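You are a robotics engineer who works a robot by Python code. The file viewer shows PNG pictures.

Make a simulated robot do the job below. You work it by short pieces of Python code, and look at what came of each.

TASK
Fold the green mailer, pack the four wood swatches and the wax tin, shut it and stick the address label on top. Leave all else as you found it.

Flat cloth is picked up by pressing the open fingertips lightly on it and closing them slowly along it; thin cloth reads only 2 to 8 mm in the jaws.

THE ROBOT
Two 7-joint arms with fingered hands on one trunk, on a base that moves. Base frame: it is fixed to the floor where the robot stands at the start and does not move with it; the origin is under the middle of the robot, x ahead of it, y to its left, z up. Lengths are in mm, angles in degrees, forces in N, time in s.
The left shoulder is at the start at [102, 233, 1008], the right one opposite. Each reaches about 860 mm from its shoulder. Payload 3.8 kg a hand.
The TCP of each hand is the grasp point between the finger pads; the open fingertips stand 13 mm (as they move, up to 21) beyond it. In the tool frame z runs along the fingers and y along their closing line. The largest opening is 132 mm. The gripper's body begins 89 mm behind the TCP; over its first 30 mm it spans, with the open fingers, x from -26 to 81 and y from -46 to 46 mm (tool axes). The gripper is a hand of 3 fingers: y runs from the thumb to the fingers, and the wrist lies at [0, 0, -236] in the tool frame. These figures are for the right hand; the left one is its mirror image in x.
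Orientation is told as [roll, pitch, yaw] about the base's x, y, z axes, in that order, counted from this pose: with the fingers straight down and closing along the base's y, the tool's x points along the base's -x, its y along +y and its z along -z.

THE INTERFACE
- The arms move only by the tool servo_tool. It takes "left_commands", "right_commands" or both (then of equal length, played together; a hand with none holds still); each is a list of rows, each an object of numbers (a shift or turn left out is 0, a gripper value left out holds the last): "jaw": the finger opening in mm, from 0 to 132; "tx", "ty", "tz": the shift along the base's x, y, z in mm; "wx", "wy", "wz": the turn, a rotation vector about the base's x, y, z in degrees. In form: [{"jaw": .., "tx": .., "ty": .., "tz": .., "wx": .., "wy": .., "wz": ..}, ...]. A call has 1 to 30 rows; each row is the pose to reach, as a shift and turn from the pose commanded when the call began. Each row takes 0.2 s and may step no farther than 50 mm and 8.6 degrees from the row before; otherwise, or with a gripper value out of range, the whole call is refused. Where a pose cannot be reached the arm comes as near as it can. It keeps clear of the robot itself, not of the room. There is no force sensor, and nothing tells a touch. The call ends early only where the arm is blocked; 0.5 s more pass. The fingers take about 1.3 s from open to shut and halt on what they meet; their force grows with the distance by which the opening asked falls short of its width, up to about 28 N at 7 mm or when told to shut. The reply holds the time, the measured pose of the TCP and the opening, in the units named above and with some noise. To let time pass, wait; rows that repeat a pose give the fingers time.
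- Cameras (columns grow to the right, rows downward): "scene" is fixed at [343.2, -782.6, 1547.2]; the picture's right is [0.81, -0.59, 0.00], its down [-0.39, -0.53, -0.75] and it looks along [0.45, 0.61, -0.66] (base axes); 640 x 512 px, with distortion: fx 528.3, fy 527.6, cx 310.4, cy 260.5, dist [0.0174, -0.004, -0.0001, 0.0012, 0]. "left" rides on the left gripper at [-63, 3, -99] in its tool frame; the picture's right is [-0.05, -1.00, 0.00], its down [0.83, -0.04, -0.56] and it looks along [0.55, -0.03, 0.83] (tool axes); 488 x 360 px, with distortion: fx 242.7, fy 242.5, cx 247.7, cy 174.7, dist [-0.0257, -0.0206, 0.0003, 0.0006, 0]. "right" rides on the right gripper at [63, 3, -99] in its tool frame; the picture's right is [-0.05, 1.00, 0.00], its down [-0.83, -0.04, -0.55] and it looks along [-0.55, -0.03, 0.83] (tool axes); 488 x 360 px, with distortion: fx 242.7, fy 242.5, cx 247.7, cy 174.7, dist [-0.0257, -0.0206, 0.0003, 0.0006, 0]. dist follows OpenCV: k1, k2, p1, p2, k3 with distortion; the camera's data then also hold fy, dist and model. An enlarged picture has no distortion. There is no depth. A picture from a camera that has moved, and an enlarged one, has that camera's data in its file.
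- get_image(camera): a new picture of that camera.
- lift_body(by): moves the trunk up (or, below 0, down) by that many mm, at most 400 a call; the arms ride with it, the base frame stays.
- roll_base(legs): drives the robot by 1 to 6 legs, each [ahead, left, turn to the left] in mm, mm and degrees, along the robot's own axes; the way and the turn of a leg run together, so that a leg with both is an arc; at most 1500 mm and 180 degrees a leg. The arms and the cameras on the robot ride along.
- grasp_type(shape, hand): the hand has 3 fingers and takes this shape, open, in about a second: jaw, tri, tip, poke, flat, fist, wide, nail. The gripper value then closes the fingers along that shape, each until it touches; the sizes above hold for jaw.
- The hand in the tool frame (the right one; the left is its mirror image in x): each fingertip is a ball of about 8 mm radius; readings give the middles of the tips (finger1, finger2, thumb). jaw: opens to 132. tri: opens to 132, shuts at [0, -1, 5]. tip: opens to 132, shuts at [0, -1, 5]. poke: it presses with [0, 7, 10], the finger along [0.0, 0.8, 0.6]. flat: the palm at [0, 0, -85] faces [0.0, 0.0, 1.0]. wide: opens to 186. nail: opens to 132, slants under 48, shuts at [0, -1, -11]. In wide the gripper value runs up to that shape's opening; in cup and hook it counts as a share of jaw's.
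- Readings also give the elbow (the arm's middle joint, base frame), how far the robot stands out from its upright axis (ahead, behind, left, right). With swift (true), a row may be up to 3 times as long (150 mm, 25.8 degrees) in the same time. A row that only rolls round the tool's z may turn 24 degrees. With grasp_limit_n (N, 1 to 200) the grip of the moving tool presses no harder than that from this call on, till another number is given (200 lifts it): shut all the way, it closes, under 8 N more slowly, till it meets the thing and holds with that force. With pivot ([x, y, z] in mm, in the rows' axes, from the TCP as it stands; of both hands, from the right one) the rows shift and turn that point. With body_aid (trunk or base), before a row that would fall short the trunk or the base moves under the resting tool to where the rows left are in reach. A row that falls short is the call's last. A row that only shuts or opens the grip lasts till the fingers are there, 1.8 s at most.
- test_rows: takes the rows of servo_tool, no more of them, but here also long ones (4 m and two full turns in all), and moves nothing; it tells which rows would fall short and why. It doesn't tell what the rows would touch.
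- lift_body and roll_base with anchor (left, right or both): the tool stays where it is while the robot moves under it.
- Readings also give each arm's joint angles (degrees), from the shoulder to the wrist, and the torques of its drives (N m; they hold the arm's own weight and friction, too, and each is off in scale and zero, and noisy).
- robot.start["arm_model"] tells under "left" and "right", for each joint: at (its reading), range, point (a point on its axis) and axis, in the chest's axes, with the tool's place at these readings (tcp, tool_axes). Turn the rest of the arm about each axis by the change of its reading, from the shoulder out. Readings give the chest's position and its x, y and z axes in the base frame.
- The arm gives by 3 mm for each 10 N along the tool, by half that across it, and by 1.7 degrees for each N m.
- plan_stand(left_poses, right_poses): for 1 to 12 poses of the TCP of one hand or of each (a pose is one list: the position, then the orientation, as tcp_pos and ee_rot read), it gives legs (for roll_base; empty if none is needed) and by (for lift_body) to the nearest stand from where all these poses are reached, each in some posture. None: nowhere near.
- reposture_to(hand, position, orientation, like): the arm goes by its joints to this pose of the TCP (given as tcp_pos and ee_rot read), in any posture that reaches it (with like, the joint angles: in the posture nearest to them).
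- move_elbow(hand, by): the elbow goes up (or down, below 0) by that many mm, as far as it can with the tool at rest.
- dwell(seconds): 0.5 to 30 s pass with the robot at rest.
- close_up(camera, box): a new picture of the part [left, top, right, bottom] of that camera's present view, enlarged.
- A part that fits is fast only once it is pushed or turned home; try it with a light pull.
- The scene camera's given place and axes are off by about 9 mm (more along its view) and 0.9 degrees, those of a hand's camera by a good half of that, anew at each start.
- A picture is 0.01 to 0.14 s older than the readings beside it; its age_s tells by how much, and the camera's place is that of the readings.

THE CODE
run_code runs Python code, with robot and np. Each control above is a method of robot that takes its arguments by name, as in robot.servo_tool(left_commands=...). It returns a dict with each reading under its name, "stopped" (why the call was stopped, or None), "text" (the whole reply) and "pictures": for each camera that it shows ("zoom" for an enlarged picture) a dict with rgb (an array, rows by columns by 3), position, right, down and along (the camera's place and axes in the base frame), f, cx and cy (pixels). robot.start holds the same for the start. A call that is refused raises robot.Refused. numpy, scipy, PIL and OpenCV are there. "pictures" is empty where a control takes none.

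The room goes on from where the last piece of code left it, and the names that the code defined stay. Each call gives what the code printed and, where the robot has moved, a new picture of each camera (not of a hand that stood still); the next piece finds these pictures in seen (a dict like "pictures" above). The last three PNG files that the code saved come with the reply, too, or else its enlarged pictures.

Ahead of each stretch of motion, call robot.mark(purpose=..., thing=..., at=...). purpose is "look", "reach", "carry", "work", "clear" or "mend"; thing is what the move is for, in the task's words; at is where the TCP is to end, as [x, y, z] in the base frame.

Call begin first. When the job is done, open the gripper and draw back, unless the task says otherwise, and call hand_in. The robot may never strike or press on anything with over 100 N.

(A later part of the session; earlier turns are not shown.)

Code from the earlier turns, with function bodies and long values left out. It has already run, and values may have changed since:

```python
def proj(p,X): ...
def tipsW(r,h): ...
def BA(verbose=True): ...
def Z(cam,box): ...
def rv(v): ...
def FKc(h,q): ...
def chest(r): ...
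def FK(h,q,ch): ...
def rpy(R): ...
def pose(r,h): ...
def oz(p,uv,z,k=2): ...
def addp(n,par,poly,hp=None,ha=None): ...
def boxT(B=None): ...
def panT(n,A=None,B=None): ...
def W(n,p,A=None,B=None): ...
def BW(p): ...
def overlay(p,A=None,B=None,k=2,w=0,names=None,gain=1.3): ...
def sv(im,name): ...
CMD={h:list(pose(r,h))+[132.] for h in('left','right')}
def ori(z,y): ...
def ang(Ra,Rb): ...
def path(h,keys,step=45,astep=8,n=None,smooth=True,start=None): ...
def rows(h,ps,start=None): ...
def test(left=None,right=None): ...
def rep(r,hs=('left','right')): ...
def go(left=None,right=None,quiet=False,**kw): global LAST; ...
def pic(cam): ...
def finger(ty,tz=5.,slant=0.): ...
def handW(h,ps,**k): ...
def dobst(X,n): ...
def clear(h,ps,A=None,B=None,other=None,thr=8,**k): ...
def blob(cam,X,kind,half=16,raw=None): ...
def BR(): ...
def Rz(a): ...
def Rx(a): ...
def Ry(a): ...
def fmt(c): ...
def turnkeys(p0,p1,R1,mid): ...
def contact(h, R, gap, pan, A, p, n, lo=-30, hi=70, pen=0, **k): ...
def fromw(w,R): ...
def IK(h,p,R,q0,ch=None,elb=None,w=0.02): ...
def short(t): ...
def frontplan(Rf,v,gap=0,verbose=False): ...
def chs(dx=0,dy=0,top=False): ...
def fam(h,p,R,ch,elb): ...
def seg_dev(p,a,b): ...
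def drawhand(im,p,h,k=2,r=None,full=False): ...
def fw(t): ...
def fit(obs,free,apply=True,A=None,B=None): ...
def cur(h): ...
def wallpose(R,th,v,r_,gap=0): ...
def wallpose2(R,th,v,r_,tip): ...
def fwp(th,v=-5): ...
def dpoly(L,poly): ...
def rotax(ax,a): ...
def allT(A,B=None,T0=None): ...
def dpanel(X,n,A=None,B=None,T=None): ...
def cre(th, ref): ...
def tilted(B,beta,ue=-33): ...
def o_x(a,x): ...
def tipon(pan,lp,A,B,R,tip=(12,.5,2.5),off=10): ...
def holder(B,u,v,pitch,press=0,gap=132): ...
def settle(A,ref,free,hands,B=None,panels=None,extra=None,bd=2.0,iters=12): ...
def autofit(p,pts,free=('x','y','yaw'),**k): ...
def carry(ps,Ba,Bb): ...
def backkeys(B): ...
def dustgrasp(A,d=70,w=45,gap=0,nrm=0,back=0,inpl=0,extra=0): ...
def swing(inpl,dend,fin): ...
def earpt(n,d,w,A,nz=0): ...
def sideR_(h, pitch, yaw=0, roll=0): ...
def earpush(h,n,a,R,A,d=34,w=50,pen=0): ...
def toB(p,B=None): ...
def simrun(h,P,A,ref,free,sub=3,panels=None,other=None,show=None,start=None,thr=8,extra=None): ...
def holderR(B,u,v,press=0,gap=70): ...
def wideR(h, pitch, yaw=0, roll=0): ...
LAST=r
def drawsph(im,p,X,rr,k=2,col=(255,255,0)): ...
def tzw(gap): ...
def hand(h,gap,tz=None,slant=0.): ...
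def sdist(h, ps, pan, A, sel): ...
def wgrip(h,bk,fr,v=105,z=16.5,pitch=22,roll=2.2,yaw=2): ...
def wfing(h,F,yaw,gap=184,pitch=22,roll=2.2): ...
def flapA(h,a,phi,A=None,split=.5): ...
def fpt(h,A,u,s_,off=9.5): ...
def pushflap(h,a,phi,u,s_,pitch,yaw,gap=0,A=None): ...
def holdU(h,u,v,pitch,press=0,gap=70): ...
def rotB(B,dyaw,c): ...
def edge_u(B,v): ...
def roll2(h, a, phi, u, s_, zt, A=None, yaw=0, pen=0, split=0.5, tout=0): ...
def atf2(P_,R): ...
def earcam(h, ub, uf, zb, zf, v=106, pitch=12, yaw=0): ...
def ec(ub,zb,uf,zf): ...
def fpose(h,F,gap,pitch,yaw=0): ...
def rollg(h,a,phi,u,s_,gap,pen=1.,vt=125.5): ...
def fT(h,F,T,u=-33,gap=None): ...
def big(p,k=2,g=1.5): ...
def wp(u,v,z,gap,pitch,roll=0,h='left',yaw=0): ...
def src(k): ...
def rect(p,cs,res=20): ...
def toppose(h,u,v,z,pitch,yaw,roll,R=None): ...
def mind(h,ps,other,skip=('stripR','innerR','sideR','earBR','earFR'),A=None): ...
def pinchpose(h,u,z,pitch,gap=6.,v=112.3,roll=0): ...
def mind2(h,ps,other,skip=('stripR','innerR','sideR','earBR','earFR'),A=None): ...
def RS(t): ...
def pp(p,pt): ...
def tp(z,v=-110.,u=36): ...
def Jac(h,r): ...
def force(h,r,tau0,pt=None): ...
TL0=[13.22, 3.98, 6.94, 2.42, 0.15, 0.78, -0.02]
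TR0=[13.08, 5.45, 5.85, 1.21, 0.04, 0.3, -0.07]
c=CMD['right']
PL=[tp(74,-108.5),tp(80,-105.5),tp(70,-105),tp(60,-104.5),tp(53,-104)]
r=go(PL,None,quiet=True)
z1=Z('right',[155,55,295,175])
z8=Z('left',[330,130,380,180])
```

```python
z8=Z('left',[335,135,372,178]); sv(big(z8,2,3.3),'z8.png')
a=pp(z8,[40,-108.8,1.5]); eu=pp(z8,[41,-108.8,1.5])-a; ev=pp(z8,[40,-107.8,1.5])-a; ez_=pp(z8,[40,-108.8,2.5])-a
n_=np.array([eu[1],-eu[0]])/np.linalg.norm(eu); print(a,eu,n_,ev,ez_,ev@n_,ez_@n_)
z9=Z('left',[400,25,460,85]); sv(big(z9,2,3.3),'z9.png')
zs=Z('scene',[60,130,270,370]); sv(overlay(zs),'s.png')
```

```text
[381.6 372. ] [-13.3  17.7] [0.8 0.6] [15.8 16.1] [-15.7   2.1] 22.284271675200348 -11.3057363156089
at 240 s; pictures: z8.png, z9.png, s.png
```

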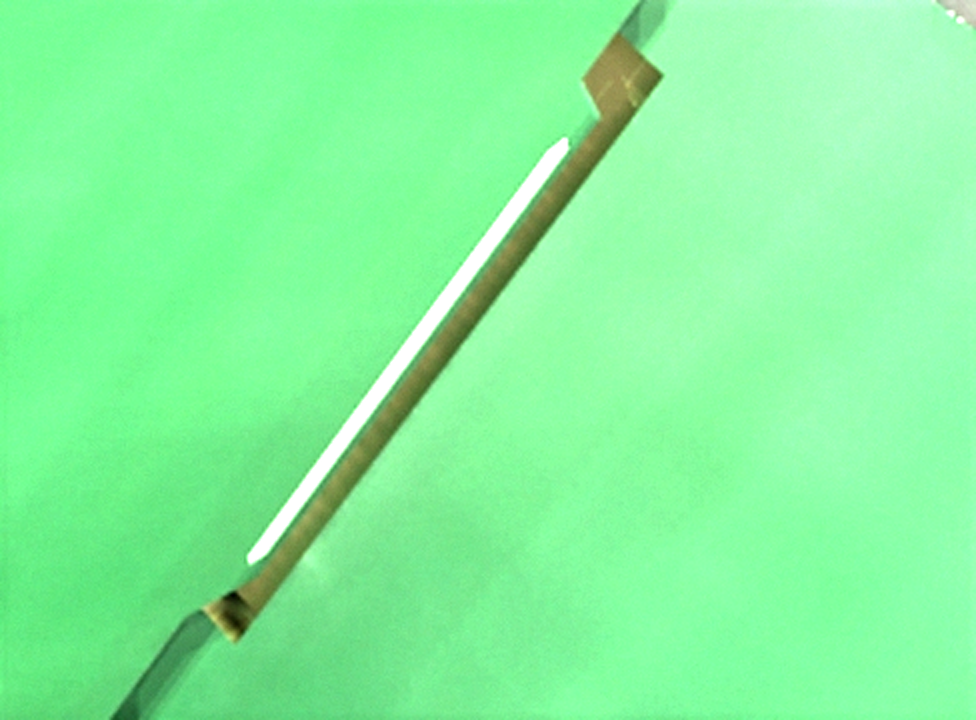

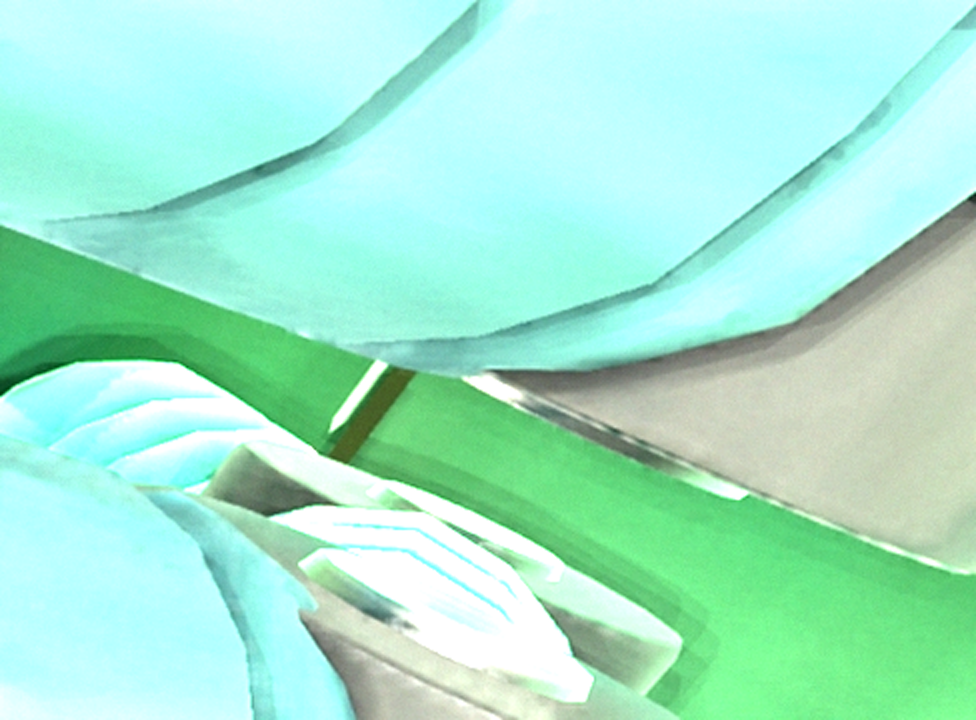

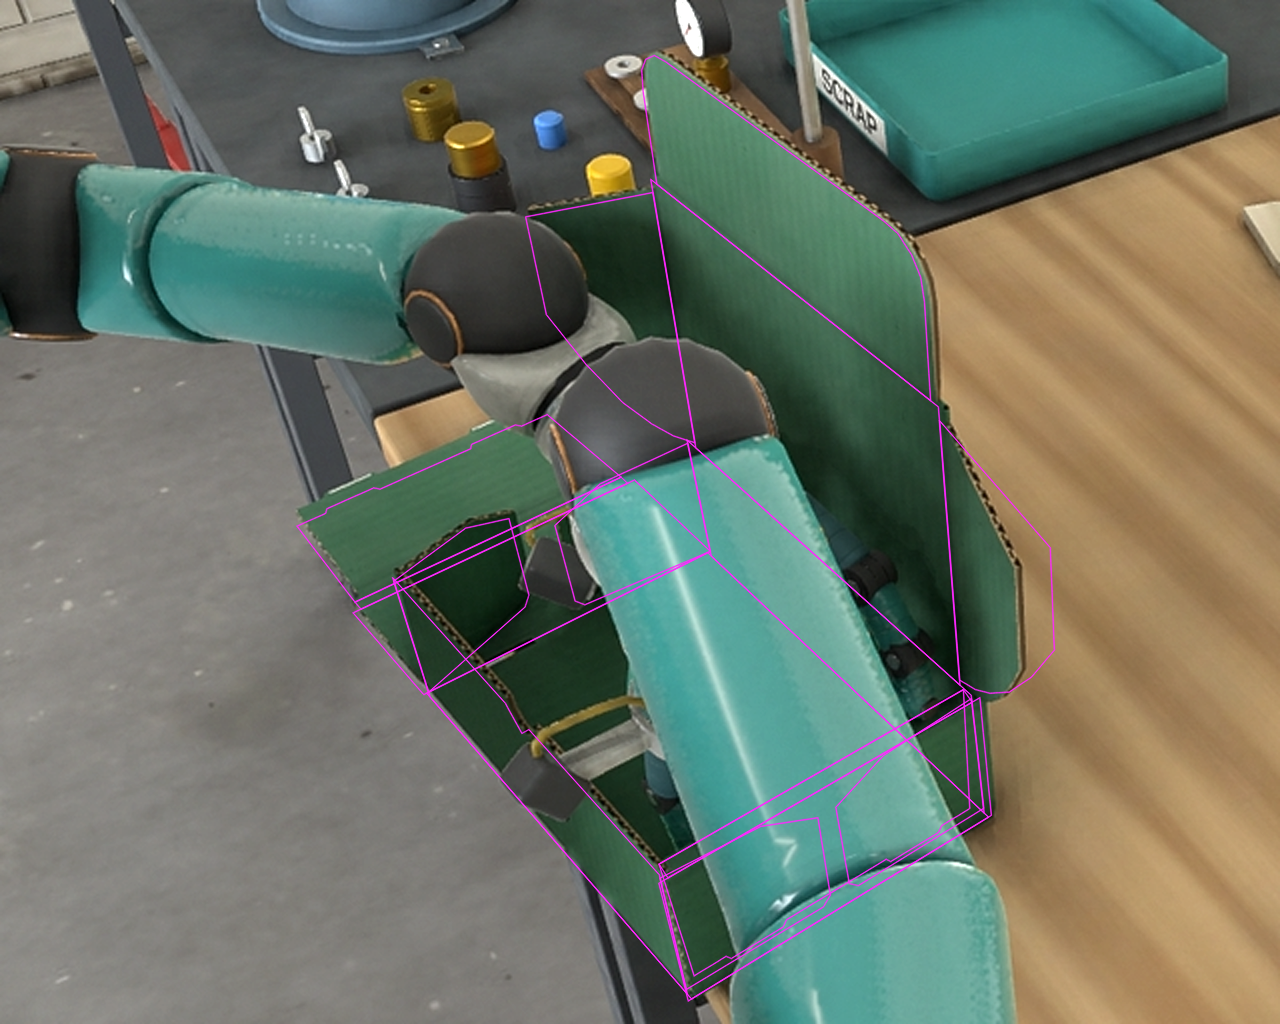

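```python
c=CMD['right']; pa=cur('right')[0]; zt_=pa[2]+0.5
PR=[(np.array([c[0][0],c[0][1]-0.5,c[0][2]+(zt_-c[0][2])*t]),c[1],0.) for t in (.3,.7,1,1)]
PR+=[(PR[-1][0],c[1],g) for g in (26.,)]
PL=[tp(62,-104.5),tp(74,-105),tp(84,-105),tp(94,-103),tp(94,-103)]
robot.mark(purpose='clear',thing='green mailer: right side wall (see that the tabs hold)',at=list(map(float,PL[-1][0])))
r=go(PL,PR)
z1=Z('right',[155,55,295,175]); sv(big(z1,2,1.9),'z1.png'); pl=pic('left'); uv=proj(pl,BW([40,-108.8,1.5])[None])[0]
z8=Z('left',[uv[0]-22,uv[1]-22,uv[0]+22,uv[1]+22]); sv(big(z8,2,3.3),'z8.png')
a=pp(z8,[40,-108.8,1.5]); eu=pp(z8,[41,-108.8,1.5])-a; ev=pp(z8,[40,-107.8,1.5])-a; ez_=pp(z8,[40,-108.8,2.5])-a
n_=np.array([eu[1],-eu[0]])/np.linalg.norm(eu); print(ev@n_,ez_@n_)
```

```text
NOTE ["left joints allow a turn about the tool's z of: [360.0, -210.0]", "right joints allow a turn about the tool's z of: [190.0, -150.0]"]
left tcp [ 612.1 -184.7  902.4] err [-1.1  0.3 -1.7] aerr [ 0.2  0.1 -0.3] gap 0.2 tips [[-12.5, -2.2, 3.1], [12.5, -0.9, 2.8], [-0.3, 1.1, -0.2]] 
    q [72.6, 41.0, -45.1, 109.6, 70.0, -47.5, 4.3] tau [14.42, 3.59, 7.24, 2.97, 0.08, 0.65, -0.02] elbow [438.9, 275.4, 943.5]
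right tcp [ 543.2 -199.6  825.2] err [ 0.2  0.5 -1. ] aerr [ 0.1 -0.2 -0.1] gap 25.4 tips [[11.7, 13.4, 3.7], [-11.8, 13.3, 2.1], [0.2, -15.1, -0.2]] 
    q [82.7, 50.5, -53.7, 116.3, 77.0, -100.9, -15.6] tau [12.91, 4.82, 5.39, 1.07, -0.06, -0.13, -0.03] elbow [460.1, -486.2, 1010.5]
t 243.1 stopped None chest [146.0, -89.6, 1100.2]
21.02696423678736 -8.888164905852914
at 244 s; pictures: scene, right, left, z1.png, z8.png
```

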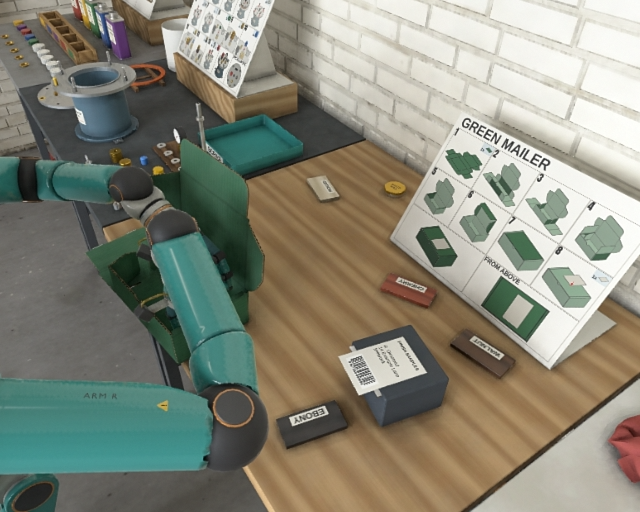

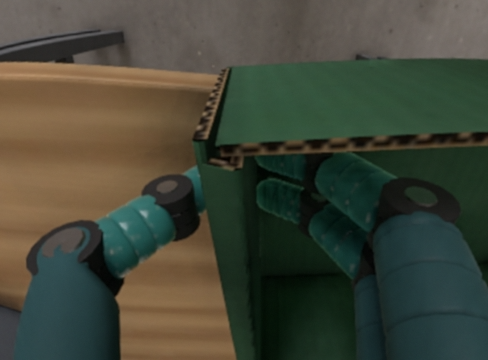

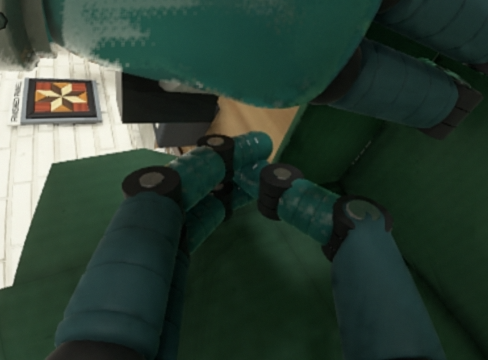

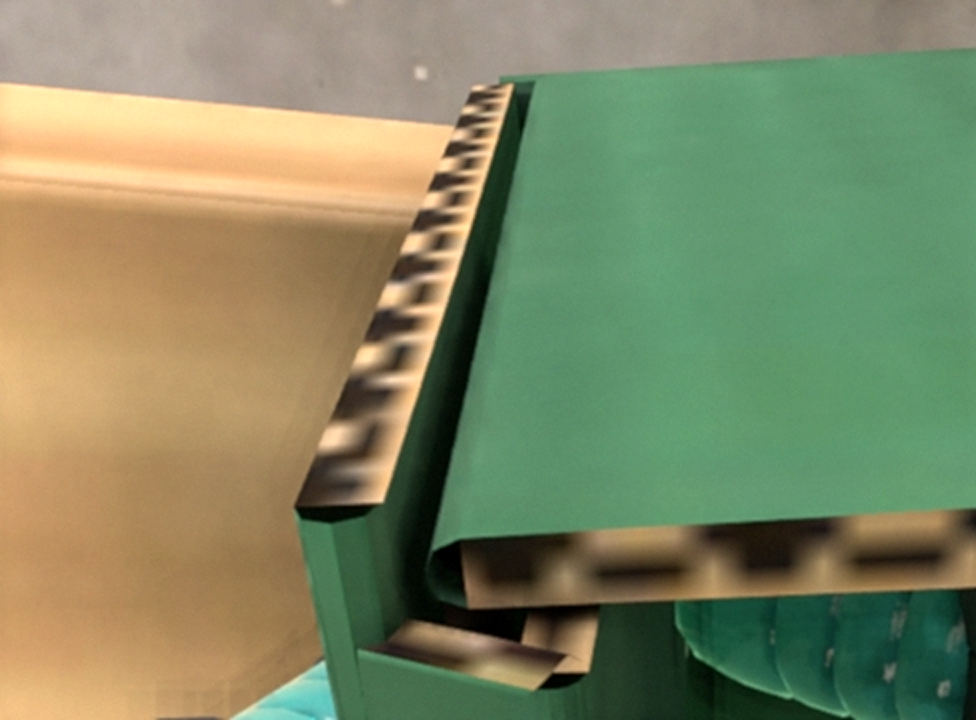

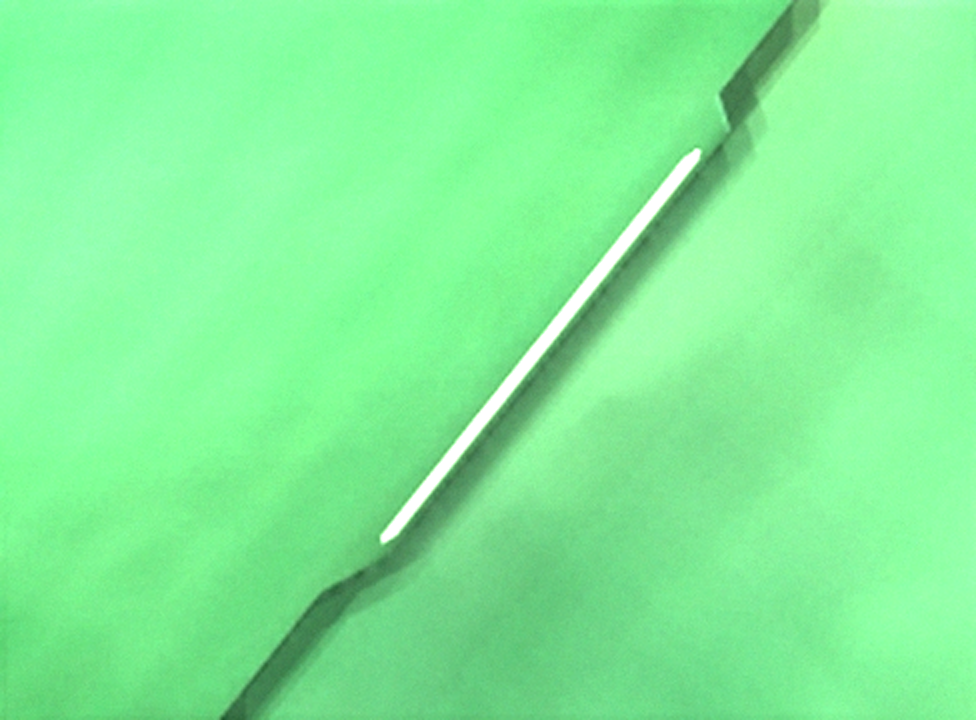

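```python
P0=np.array([-72,-112.3,74.]); a=pp(z1,P0); ev=pp(z1,P0+[0,1,0])-a; ez_=pp(z1,P0+[0,0,1])-a; eu=pp(z1,P0+[1,0,0])-a
print(a,ev,ez_,eu,toB(z1['position']))
M=np.array([ev,ez_]).T
for nm_,pts in dict(now=[(360,649),(408,620),(566,654),(537,688)],pressed=[(352,653),(398,621),(560,647),(539,683)],mid=[(403,607),(450,582),(600,618),(567,653)],first=[(388,591),(432,566),(572,612),(532,638)]).items():
    q=np.array(pts,float); wv=np.linalg.solve(M,(q[3]+q[2]-q[0]-q[1])/2); tv=np.linalg.solve(M,(q[0]+q[3]-q[1]-q[2])/2)
    print(nm_,wv,np.linalg.norm(wv).round(2),np.degrees(np.arctan2(*wv)).round(1),tv,np.linalg.norm(tv).round(2))
z2=Z('right',[185,130,255,182]); sv(big(z2,2,2.6),'z2.png')
```

```text
[484.  547.7] [31.2 -1.6] [-2.5 14.5] [ 3.4 27.8] [ -92.5 -106.8  115. ]
now [5.6 3.1] 6.42 61.0 [-1.1  2.1] 2.31
pressed [5.8 2.5] 6.33 66.3 [-0.9  2.2] 2.41
mid [5.3 3.4] 6.29 57.4 [-1.1  1.9] 2.24
first [4.8 3.7] 6.11 52.5 [-1.2  1.6] 2.03
at 246 s; pictures: z2.png
```

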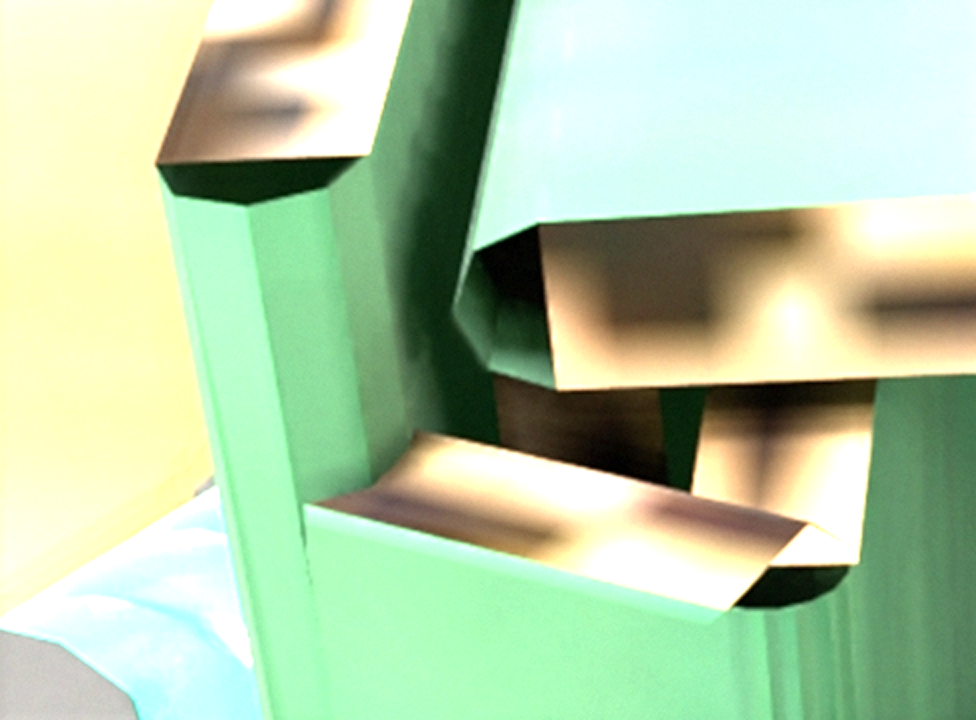

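```python
zs=Z('scene',[60,130,270,370]); sv(overlay(zs),'s.png'); pl=pic('left'); sv(overlay(pl,gain=2),'l.png')
z3=Z('left',[215,170,275,230]); sv(big(z3,2,3),'z3.png')
print([toB(t) for t in tipsW(LAST,'right')],[toB(t) for t in tipsW(LAST,'left')])
```

```text
[array([-44.5, -98.8,  20.6]), array([-21. , -99. ,  22.3]), array([ -33. , -127.4,   24.5])] [array([  25., -108.,  100.]), array([  49.2, -102. ,   97.4]), array([  37.1, -103.6,  102.6])]
at 249 s; pictures: s.png, l.png, z3.png
```

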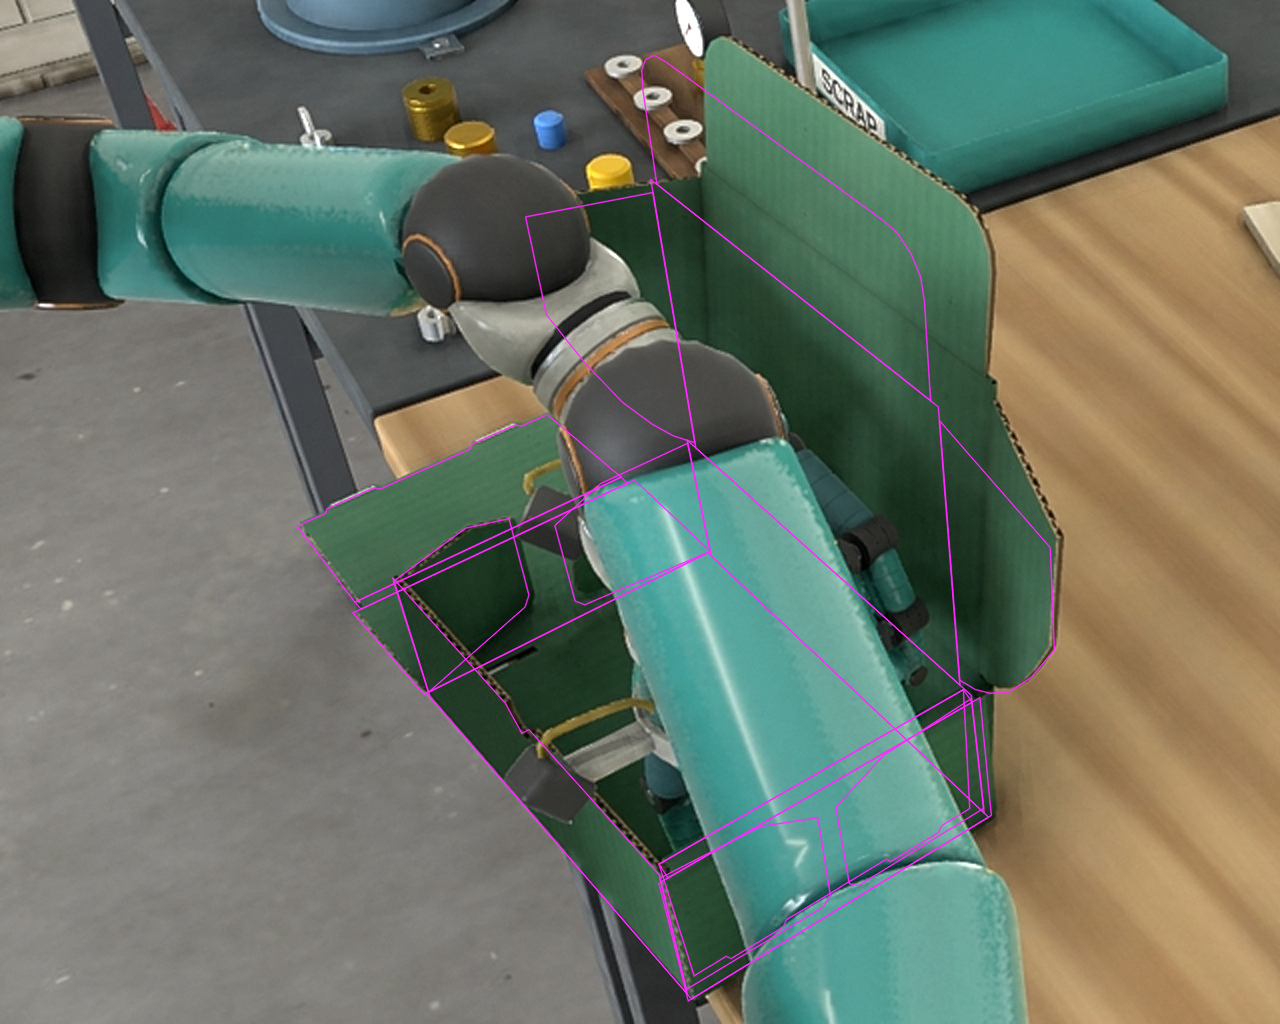

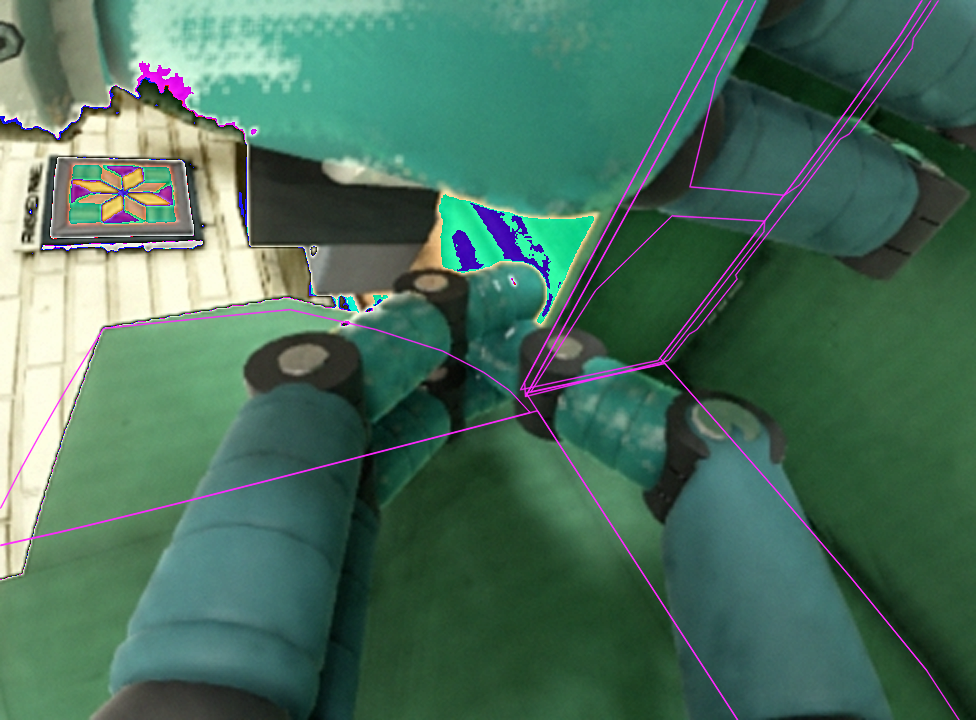

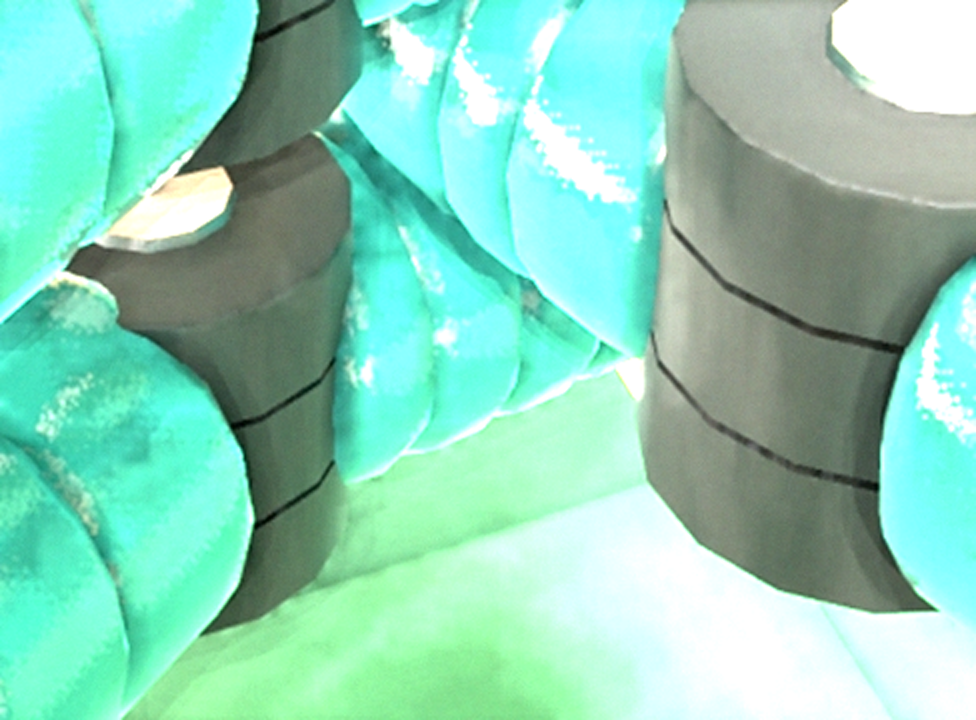

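```python
c=CMD['right']
robot.mark(purpose='mend',thing='green mailer: hold the right inner wall lightly against the ears',at=list(map(float,c[0])))
r=go(None,[(c[0],c[1],0.)],grasp_limit_n=10)
def tabzoom(cam='left',pt=(40,-108.8,1.5),w=22,name='z8.png',g=3.3):
    p=pic(cam); pt=np.array(pt,float); uv=proj(p,BW(pt)[None])[0]
    z=Z(cam,[uv[0]-w,uv[1]-w,uv[0]+w,uv[1]+w]); sv(big(z,2,g),name)
    sg=-np.sign(pt[1]); a=pp(z,pt); eu=pp(z,pt+[1,0,0])-a; ev=pp(z,pt+[0,sg,0])-a; ez_=pp(z,pt+[0,0,1])-a
    n_=np.array([eu[1],-eu[0]])/np.linalg.norm(eu); print('px/mm v,z',round(ev@n_,1),round(ez_@n_,1)); return z
z8=tabzoom(); z1=Z('right',[155,55,295,175]); sv(big(z1,2,1.9),'z1.png')
print([toB(t) for t in tipsW(LAST,'right')])
```

```text
NOTE ["right joints allow a turn about the tool's z of: [190.0, -150.0]"]
right tcp [ 543.7 -199.8  826. ] err [ 0.7  0.3 -0.2] aerr [ 0.1 -0.1 -0.1] gap 12.7 tips [[11.9, 9.6, 3.7], [-12.6, 10.5, 3.5], [-0.1, -12.0, 1.9]] 
    q [82.6, 50.5, -53.7, 116.3, 77.0, -100.9, -15.6] tau [14.15, 5.36, 6.1, 1.4, 0.06, -0.06, 0.0] elbow [460.1, -486.2, 1010.5]
t 250.9 stopped None chest [146.1, -89.6, 1100.2]
px/mm v,z 21.1 -8.9
[array([ -44.2, -102.9,   21.4]), array([ -19.7, -102. ,   21.6]), array([ -32.3, -124.5,   23.2])]
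at 252 s; pictures: scene, right, z8.png, z1.png
```

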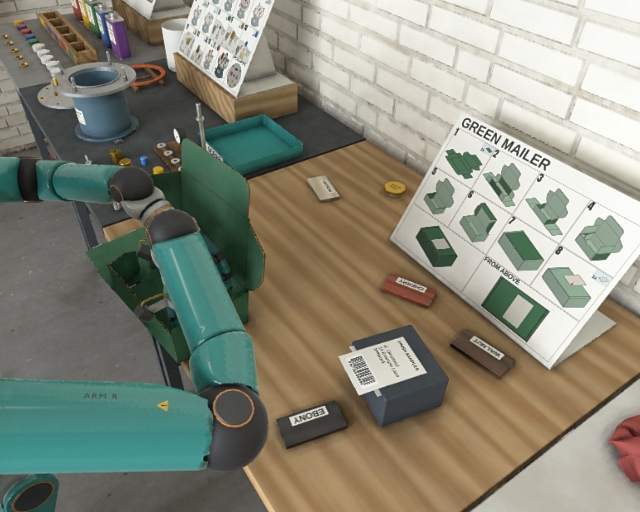

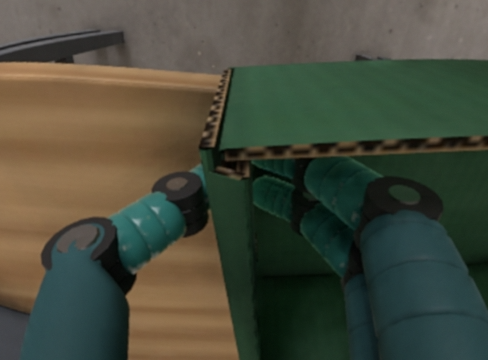

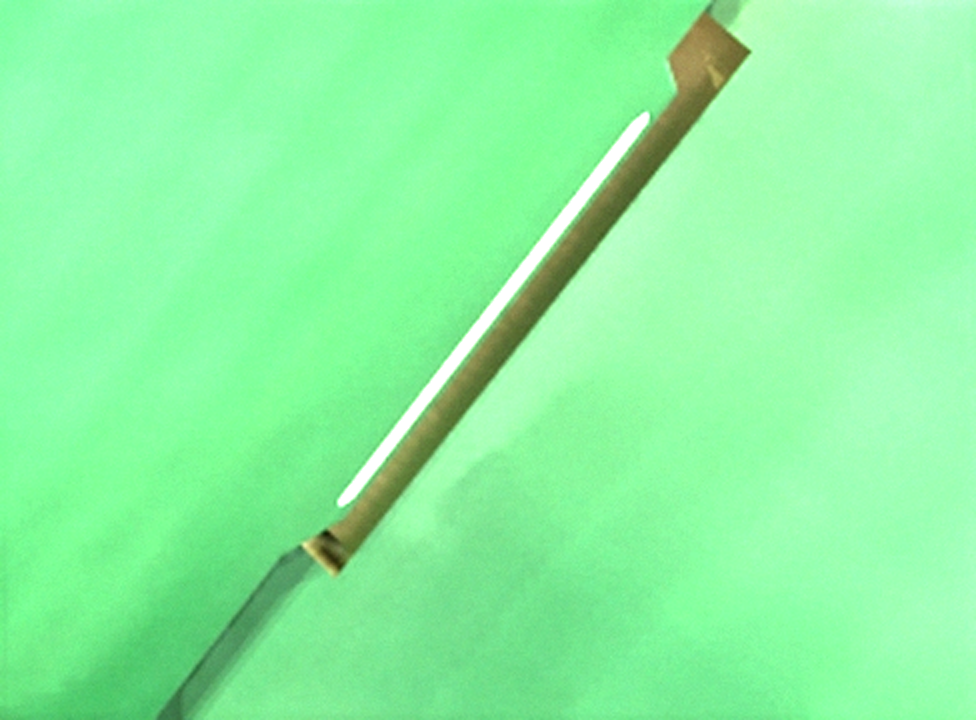

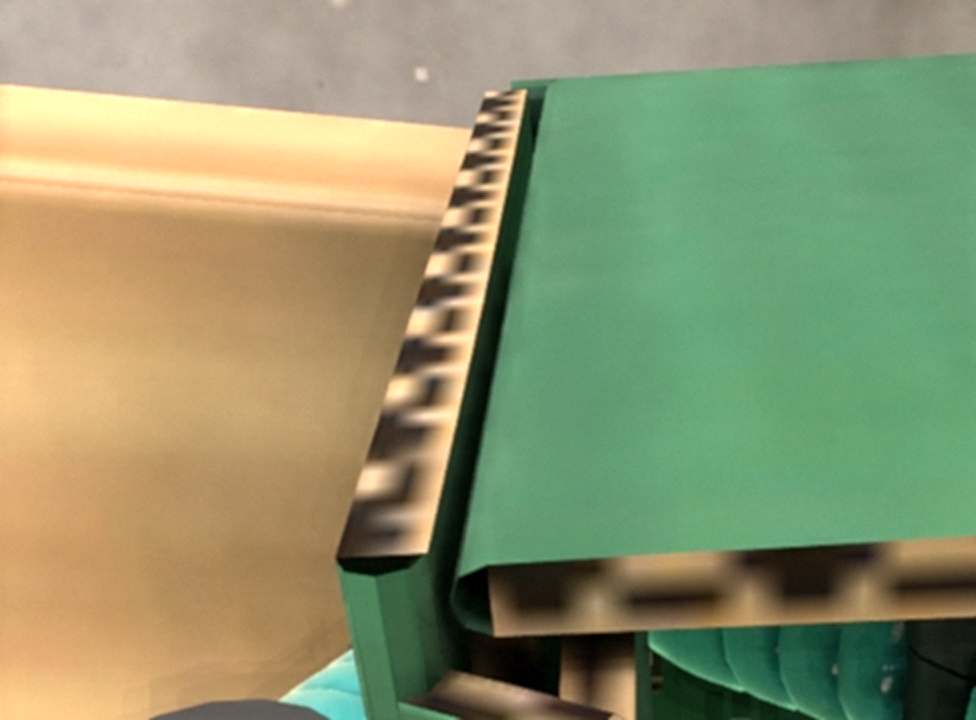

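```python
PL=[tp(84,-105.5),tp(76,-105.5),tp(67,-105),tp(59,-104.5)]
robot.mark(purpose='work',thing='green mailer: press the top of the right side wall down',at=list(map(float,PL[-1][0])))
r=go(PL,None,quiet=True)
def st():
    print('L',[toB(t) for t in tipsW(LAST,'left')],force('left',LAST,TL0)[0],np.array(LAST['left_tcp_pos'])-CMD['left'][0]); print('R',[toB(t) for t in tipsW(LAST,'right')],force('right',LAST,TR0)[0],np.array(LAST['right_tcp_pos'])-CMD['right'][0])
st(); z8=tabzoom(); z1=Z('right',[155,75,295,195]); sv(big(z1,2,1.9),'z1.png')
```

```text
NOTE ["left joints allow a turn about the tool's z of: [360.0, -210.0]"]
L [array([  24.9, -115.3,   82.7]), array([  49. , -112.8,   81.1]), array([  34.7, -107.3,   81.8])] [-5.   3.5 23.2] [-3.2 -2.1 12.5]
R [array([ -44.8, -102.7,   20.4]), array([ -20.3, -101.9,   20.7]), array([ -32.9, -125.7,   21.8])] [ 3.8 -1.3 -4.4] [ 0.1  0.4 -1.2]
px/mm v,z 22.1 -11.0
at 253 s; pictures: scene, left, z8.png, z1.png
```

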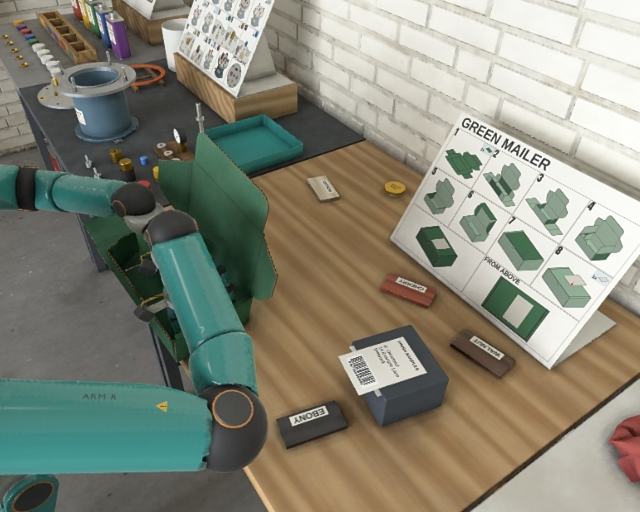

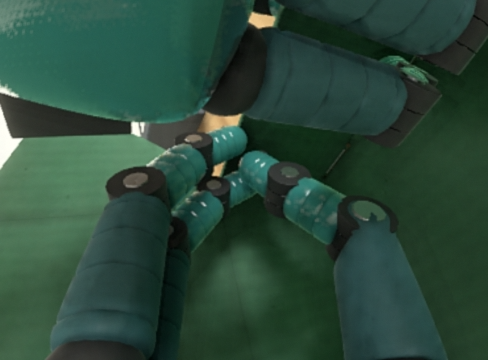

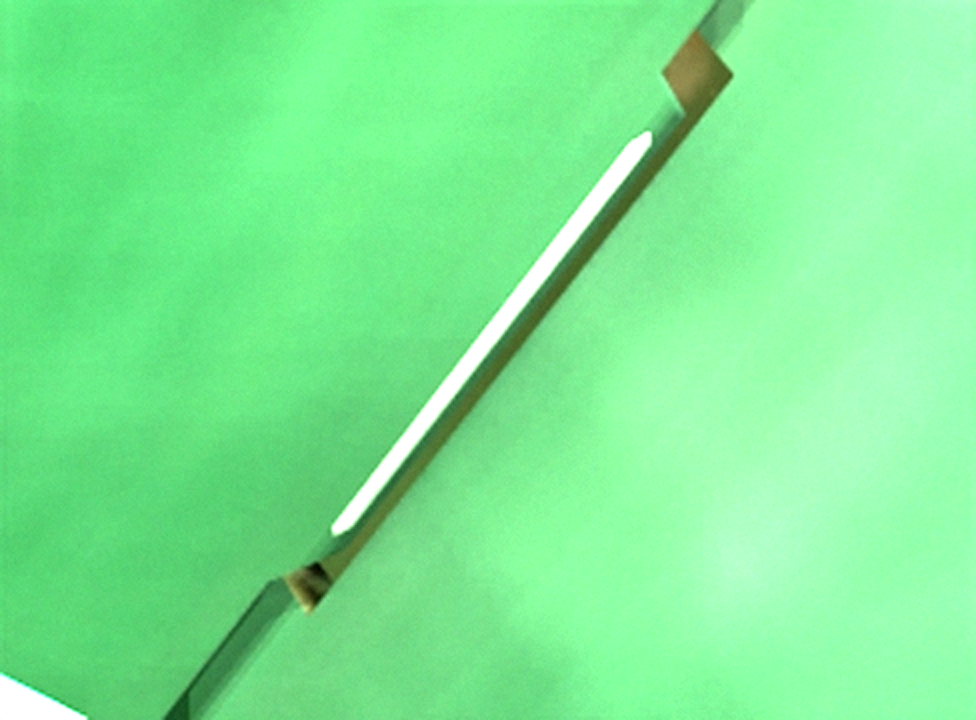

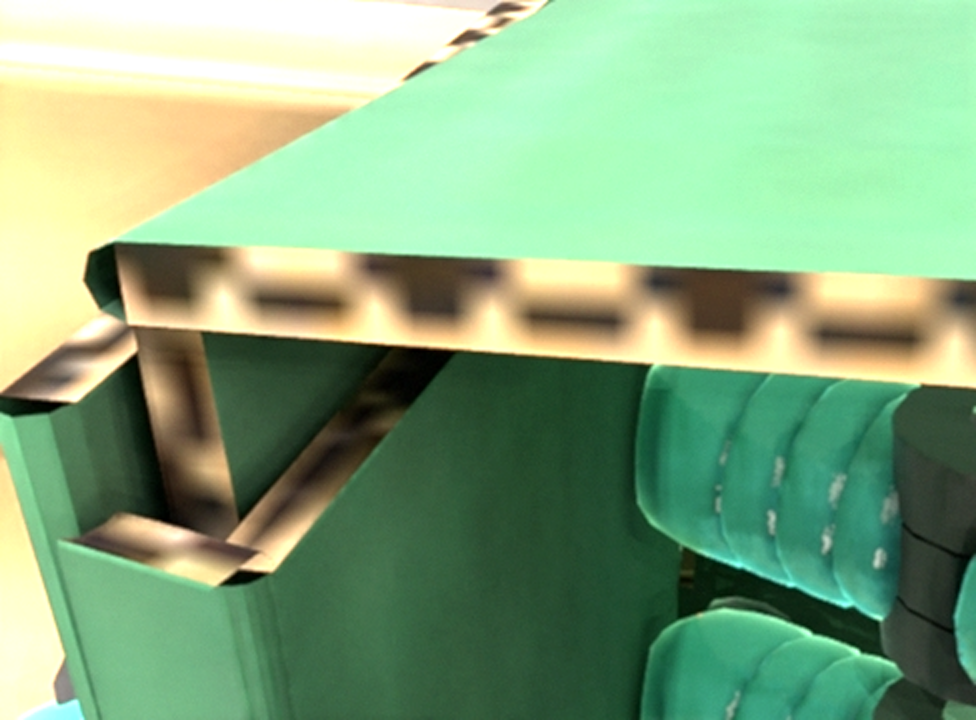

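```python
print(LAST['left_finger_gap'],LAST['left_fingertips'],LAST['right_finger_gap'],LAST['right_fingertips']); print(LAST['text'][-600:])
zs=Z('scene',[60,130,290,370]); sv(overlay(zs),'s.png'); st()
```

```text
0.2 [[-11.8, 3.0, 4.8], [12.1, 6.3, 7.0], [-0.3, 1.1, -0.2]] 10.7 [[11.9, 9.6, 3.7], [-12.6, 10.5, 3.5], [0.0, -13.3, 2.3]]
_finger_gap: 10.7
right_shape: jaw
right_fingertips: [[11.9, 9.6, 3.7], [-12.6, 10.5, 3.5], [0.0, -13.3, 2.3]]
right_joint angles: [82.5, 50.5, -53.8, 116.1, 76.8, -100.7, -15.8]
right_joint torques: [14.23, 4.31, 6.22, 2.5, 0.79, 0.04, 0.01]
right_elbow: [460.5, -484.6, 1011.9]
left joints allow a turn about the tool's z of: [360.0, -210.0]
trunk travel left (down, up): [-400.0, 82.0]
robot x, y, heading: [110.4, -93.1, 0.1]
stands out: [526.0, 280.0, 437.0, 462.0]
chest position: [143.4, -90.2, 1101.8]
chest axes: [[0.9154, 0.0012, -0.4026], [-0.0014, 1.0, -0.0002], [0.4026, 0.0008, 0.9154]]
L [array([  24.9, -115.3,   82.7]), array([  49. , -112.8,   81.1]), array([  34.7, -107.3,   81.8])] [-5.   3.5 23.2] [-3.2 -2.1 12.5]
R [array([ -44.8, -102.7,   20.4]), array([ -20.3, -101.9,   20.7]), array([ -32.9, -125.7,   21.8])] [ 3.8 -1.3 -4.4] [ 0.1  0.4 -1.2]
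at 255 s; pictures: s.png
```

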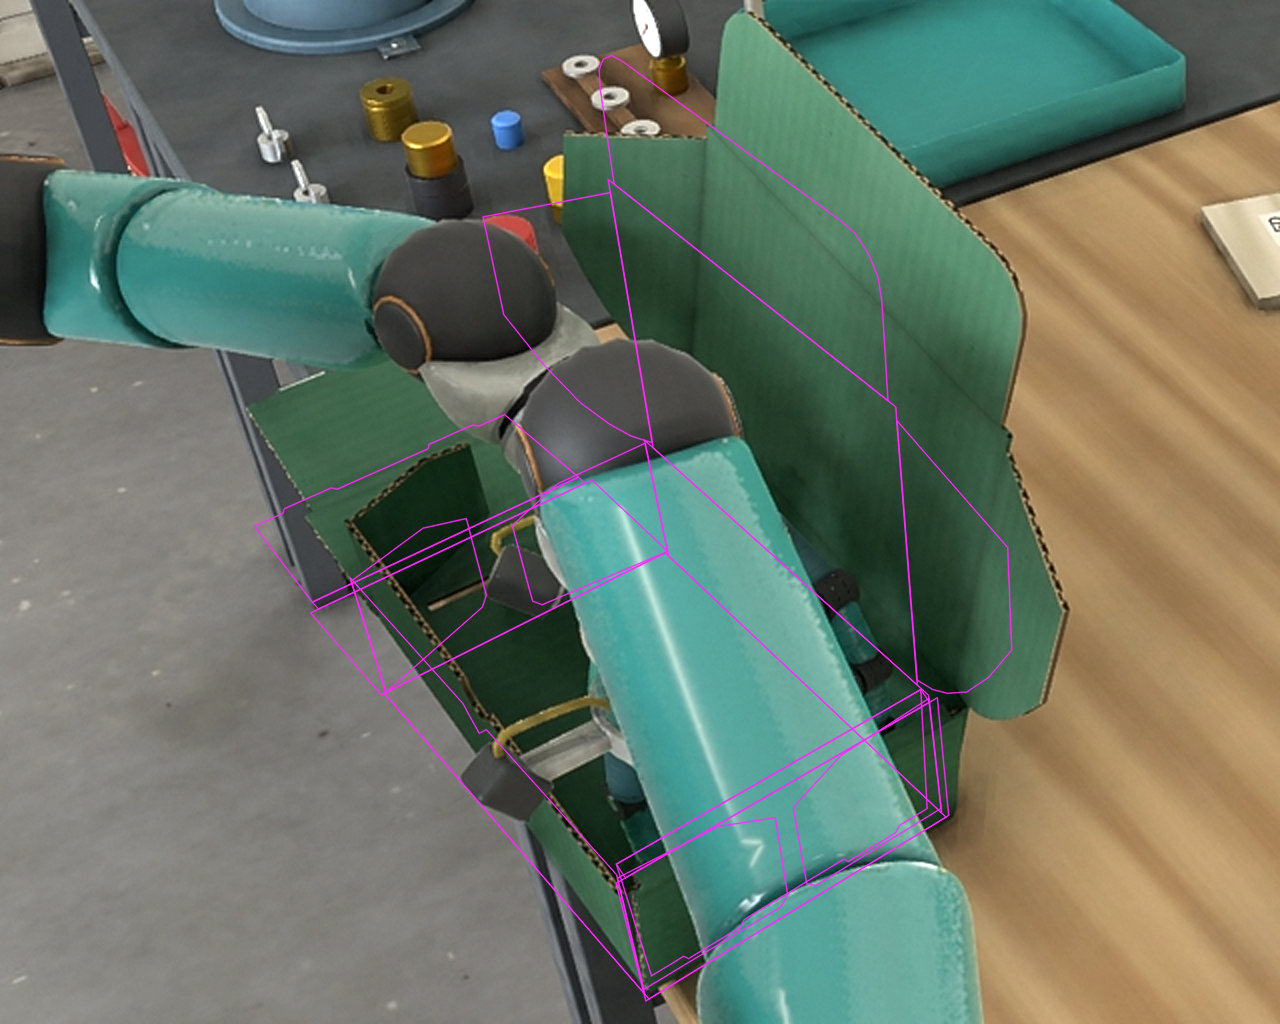

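```python
PL=[tp(66,-104),tp(73,-103),tp(80,-103),tp(88,-105),tp(91,-108)]
robot.mark(purpose='mend',thing='green mailer: let it settle flat',at=list(map(float,PL[-1][0])))
r=go(PL,None,quiet=True)
st(); z8=tabzoom(); z1=Z('right',[155,75,295,195]); sv(big(z1,2,1.9),'z1.png'); zs=Z('scene',[60,130,290,370]); sv(overlay(zs),'s.png')
```

```text
NOTE ["left joints allow a turn about the tool's z of: [360.0, -210.0]"]
L [array([  28.5, -117.5,  100.3]), array([  49.4, -109.7,   96.4]), array([  38.7, -109.8,  101.3])] [-0.2  3.7  0.5] [ 0.  -0.9 -0.4]
R [array([ -44.7, -102. ,   20.4]), array([ -20.4, -102.5,   20.2]), array([ -32.3, -123.8,   20.8])] [ 0.  -1.3 -0.1] [-0.1  0.4 -0.3]
px/mm v,z 21.8 -8.6
at 258 s; pictures: scene, left, z8.png, z1.png, s.png
```

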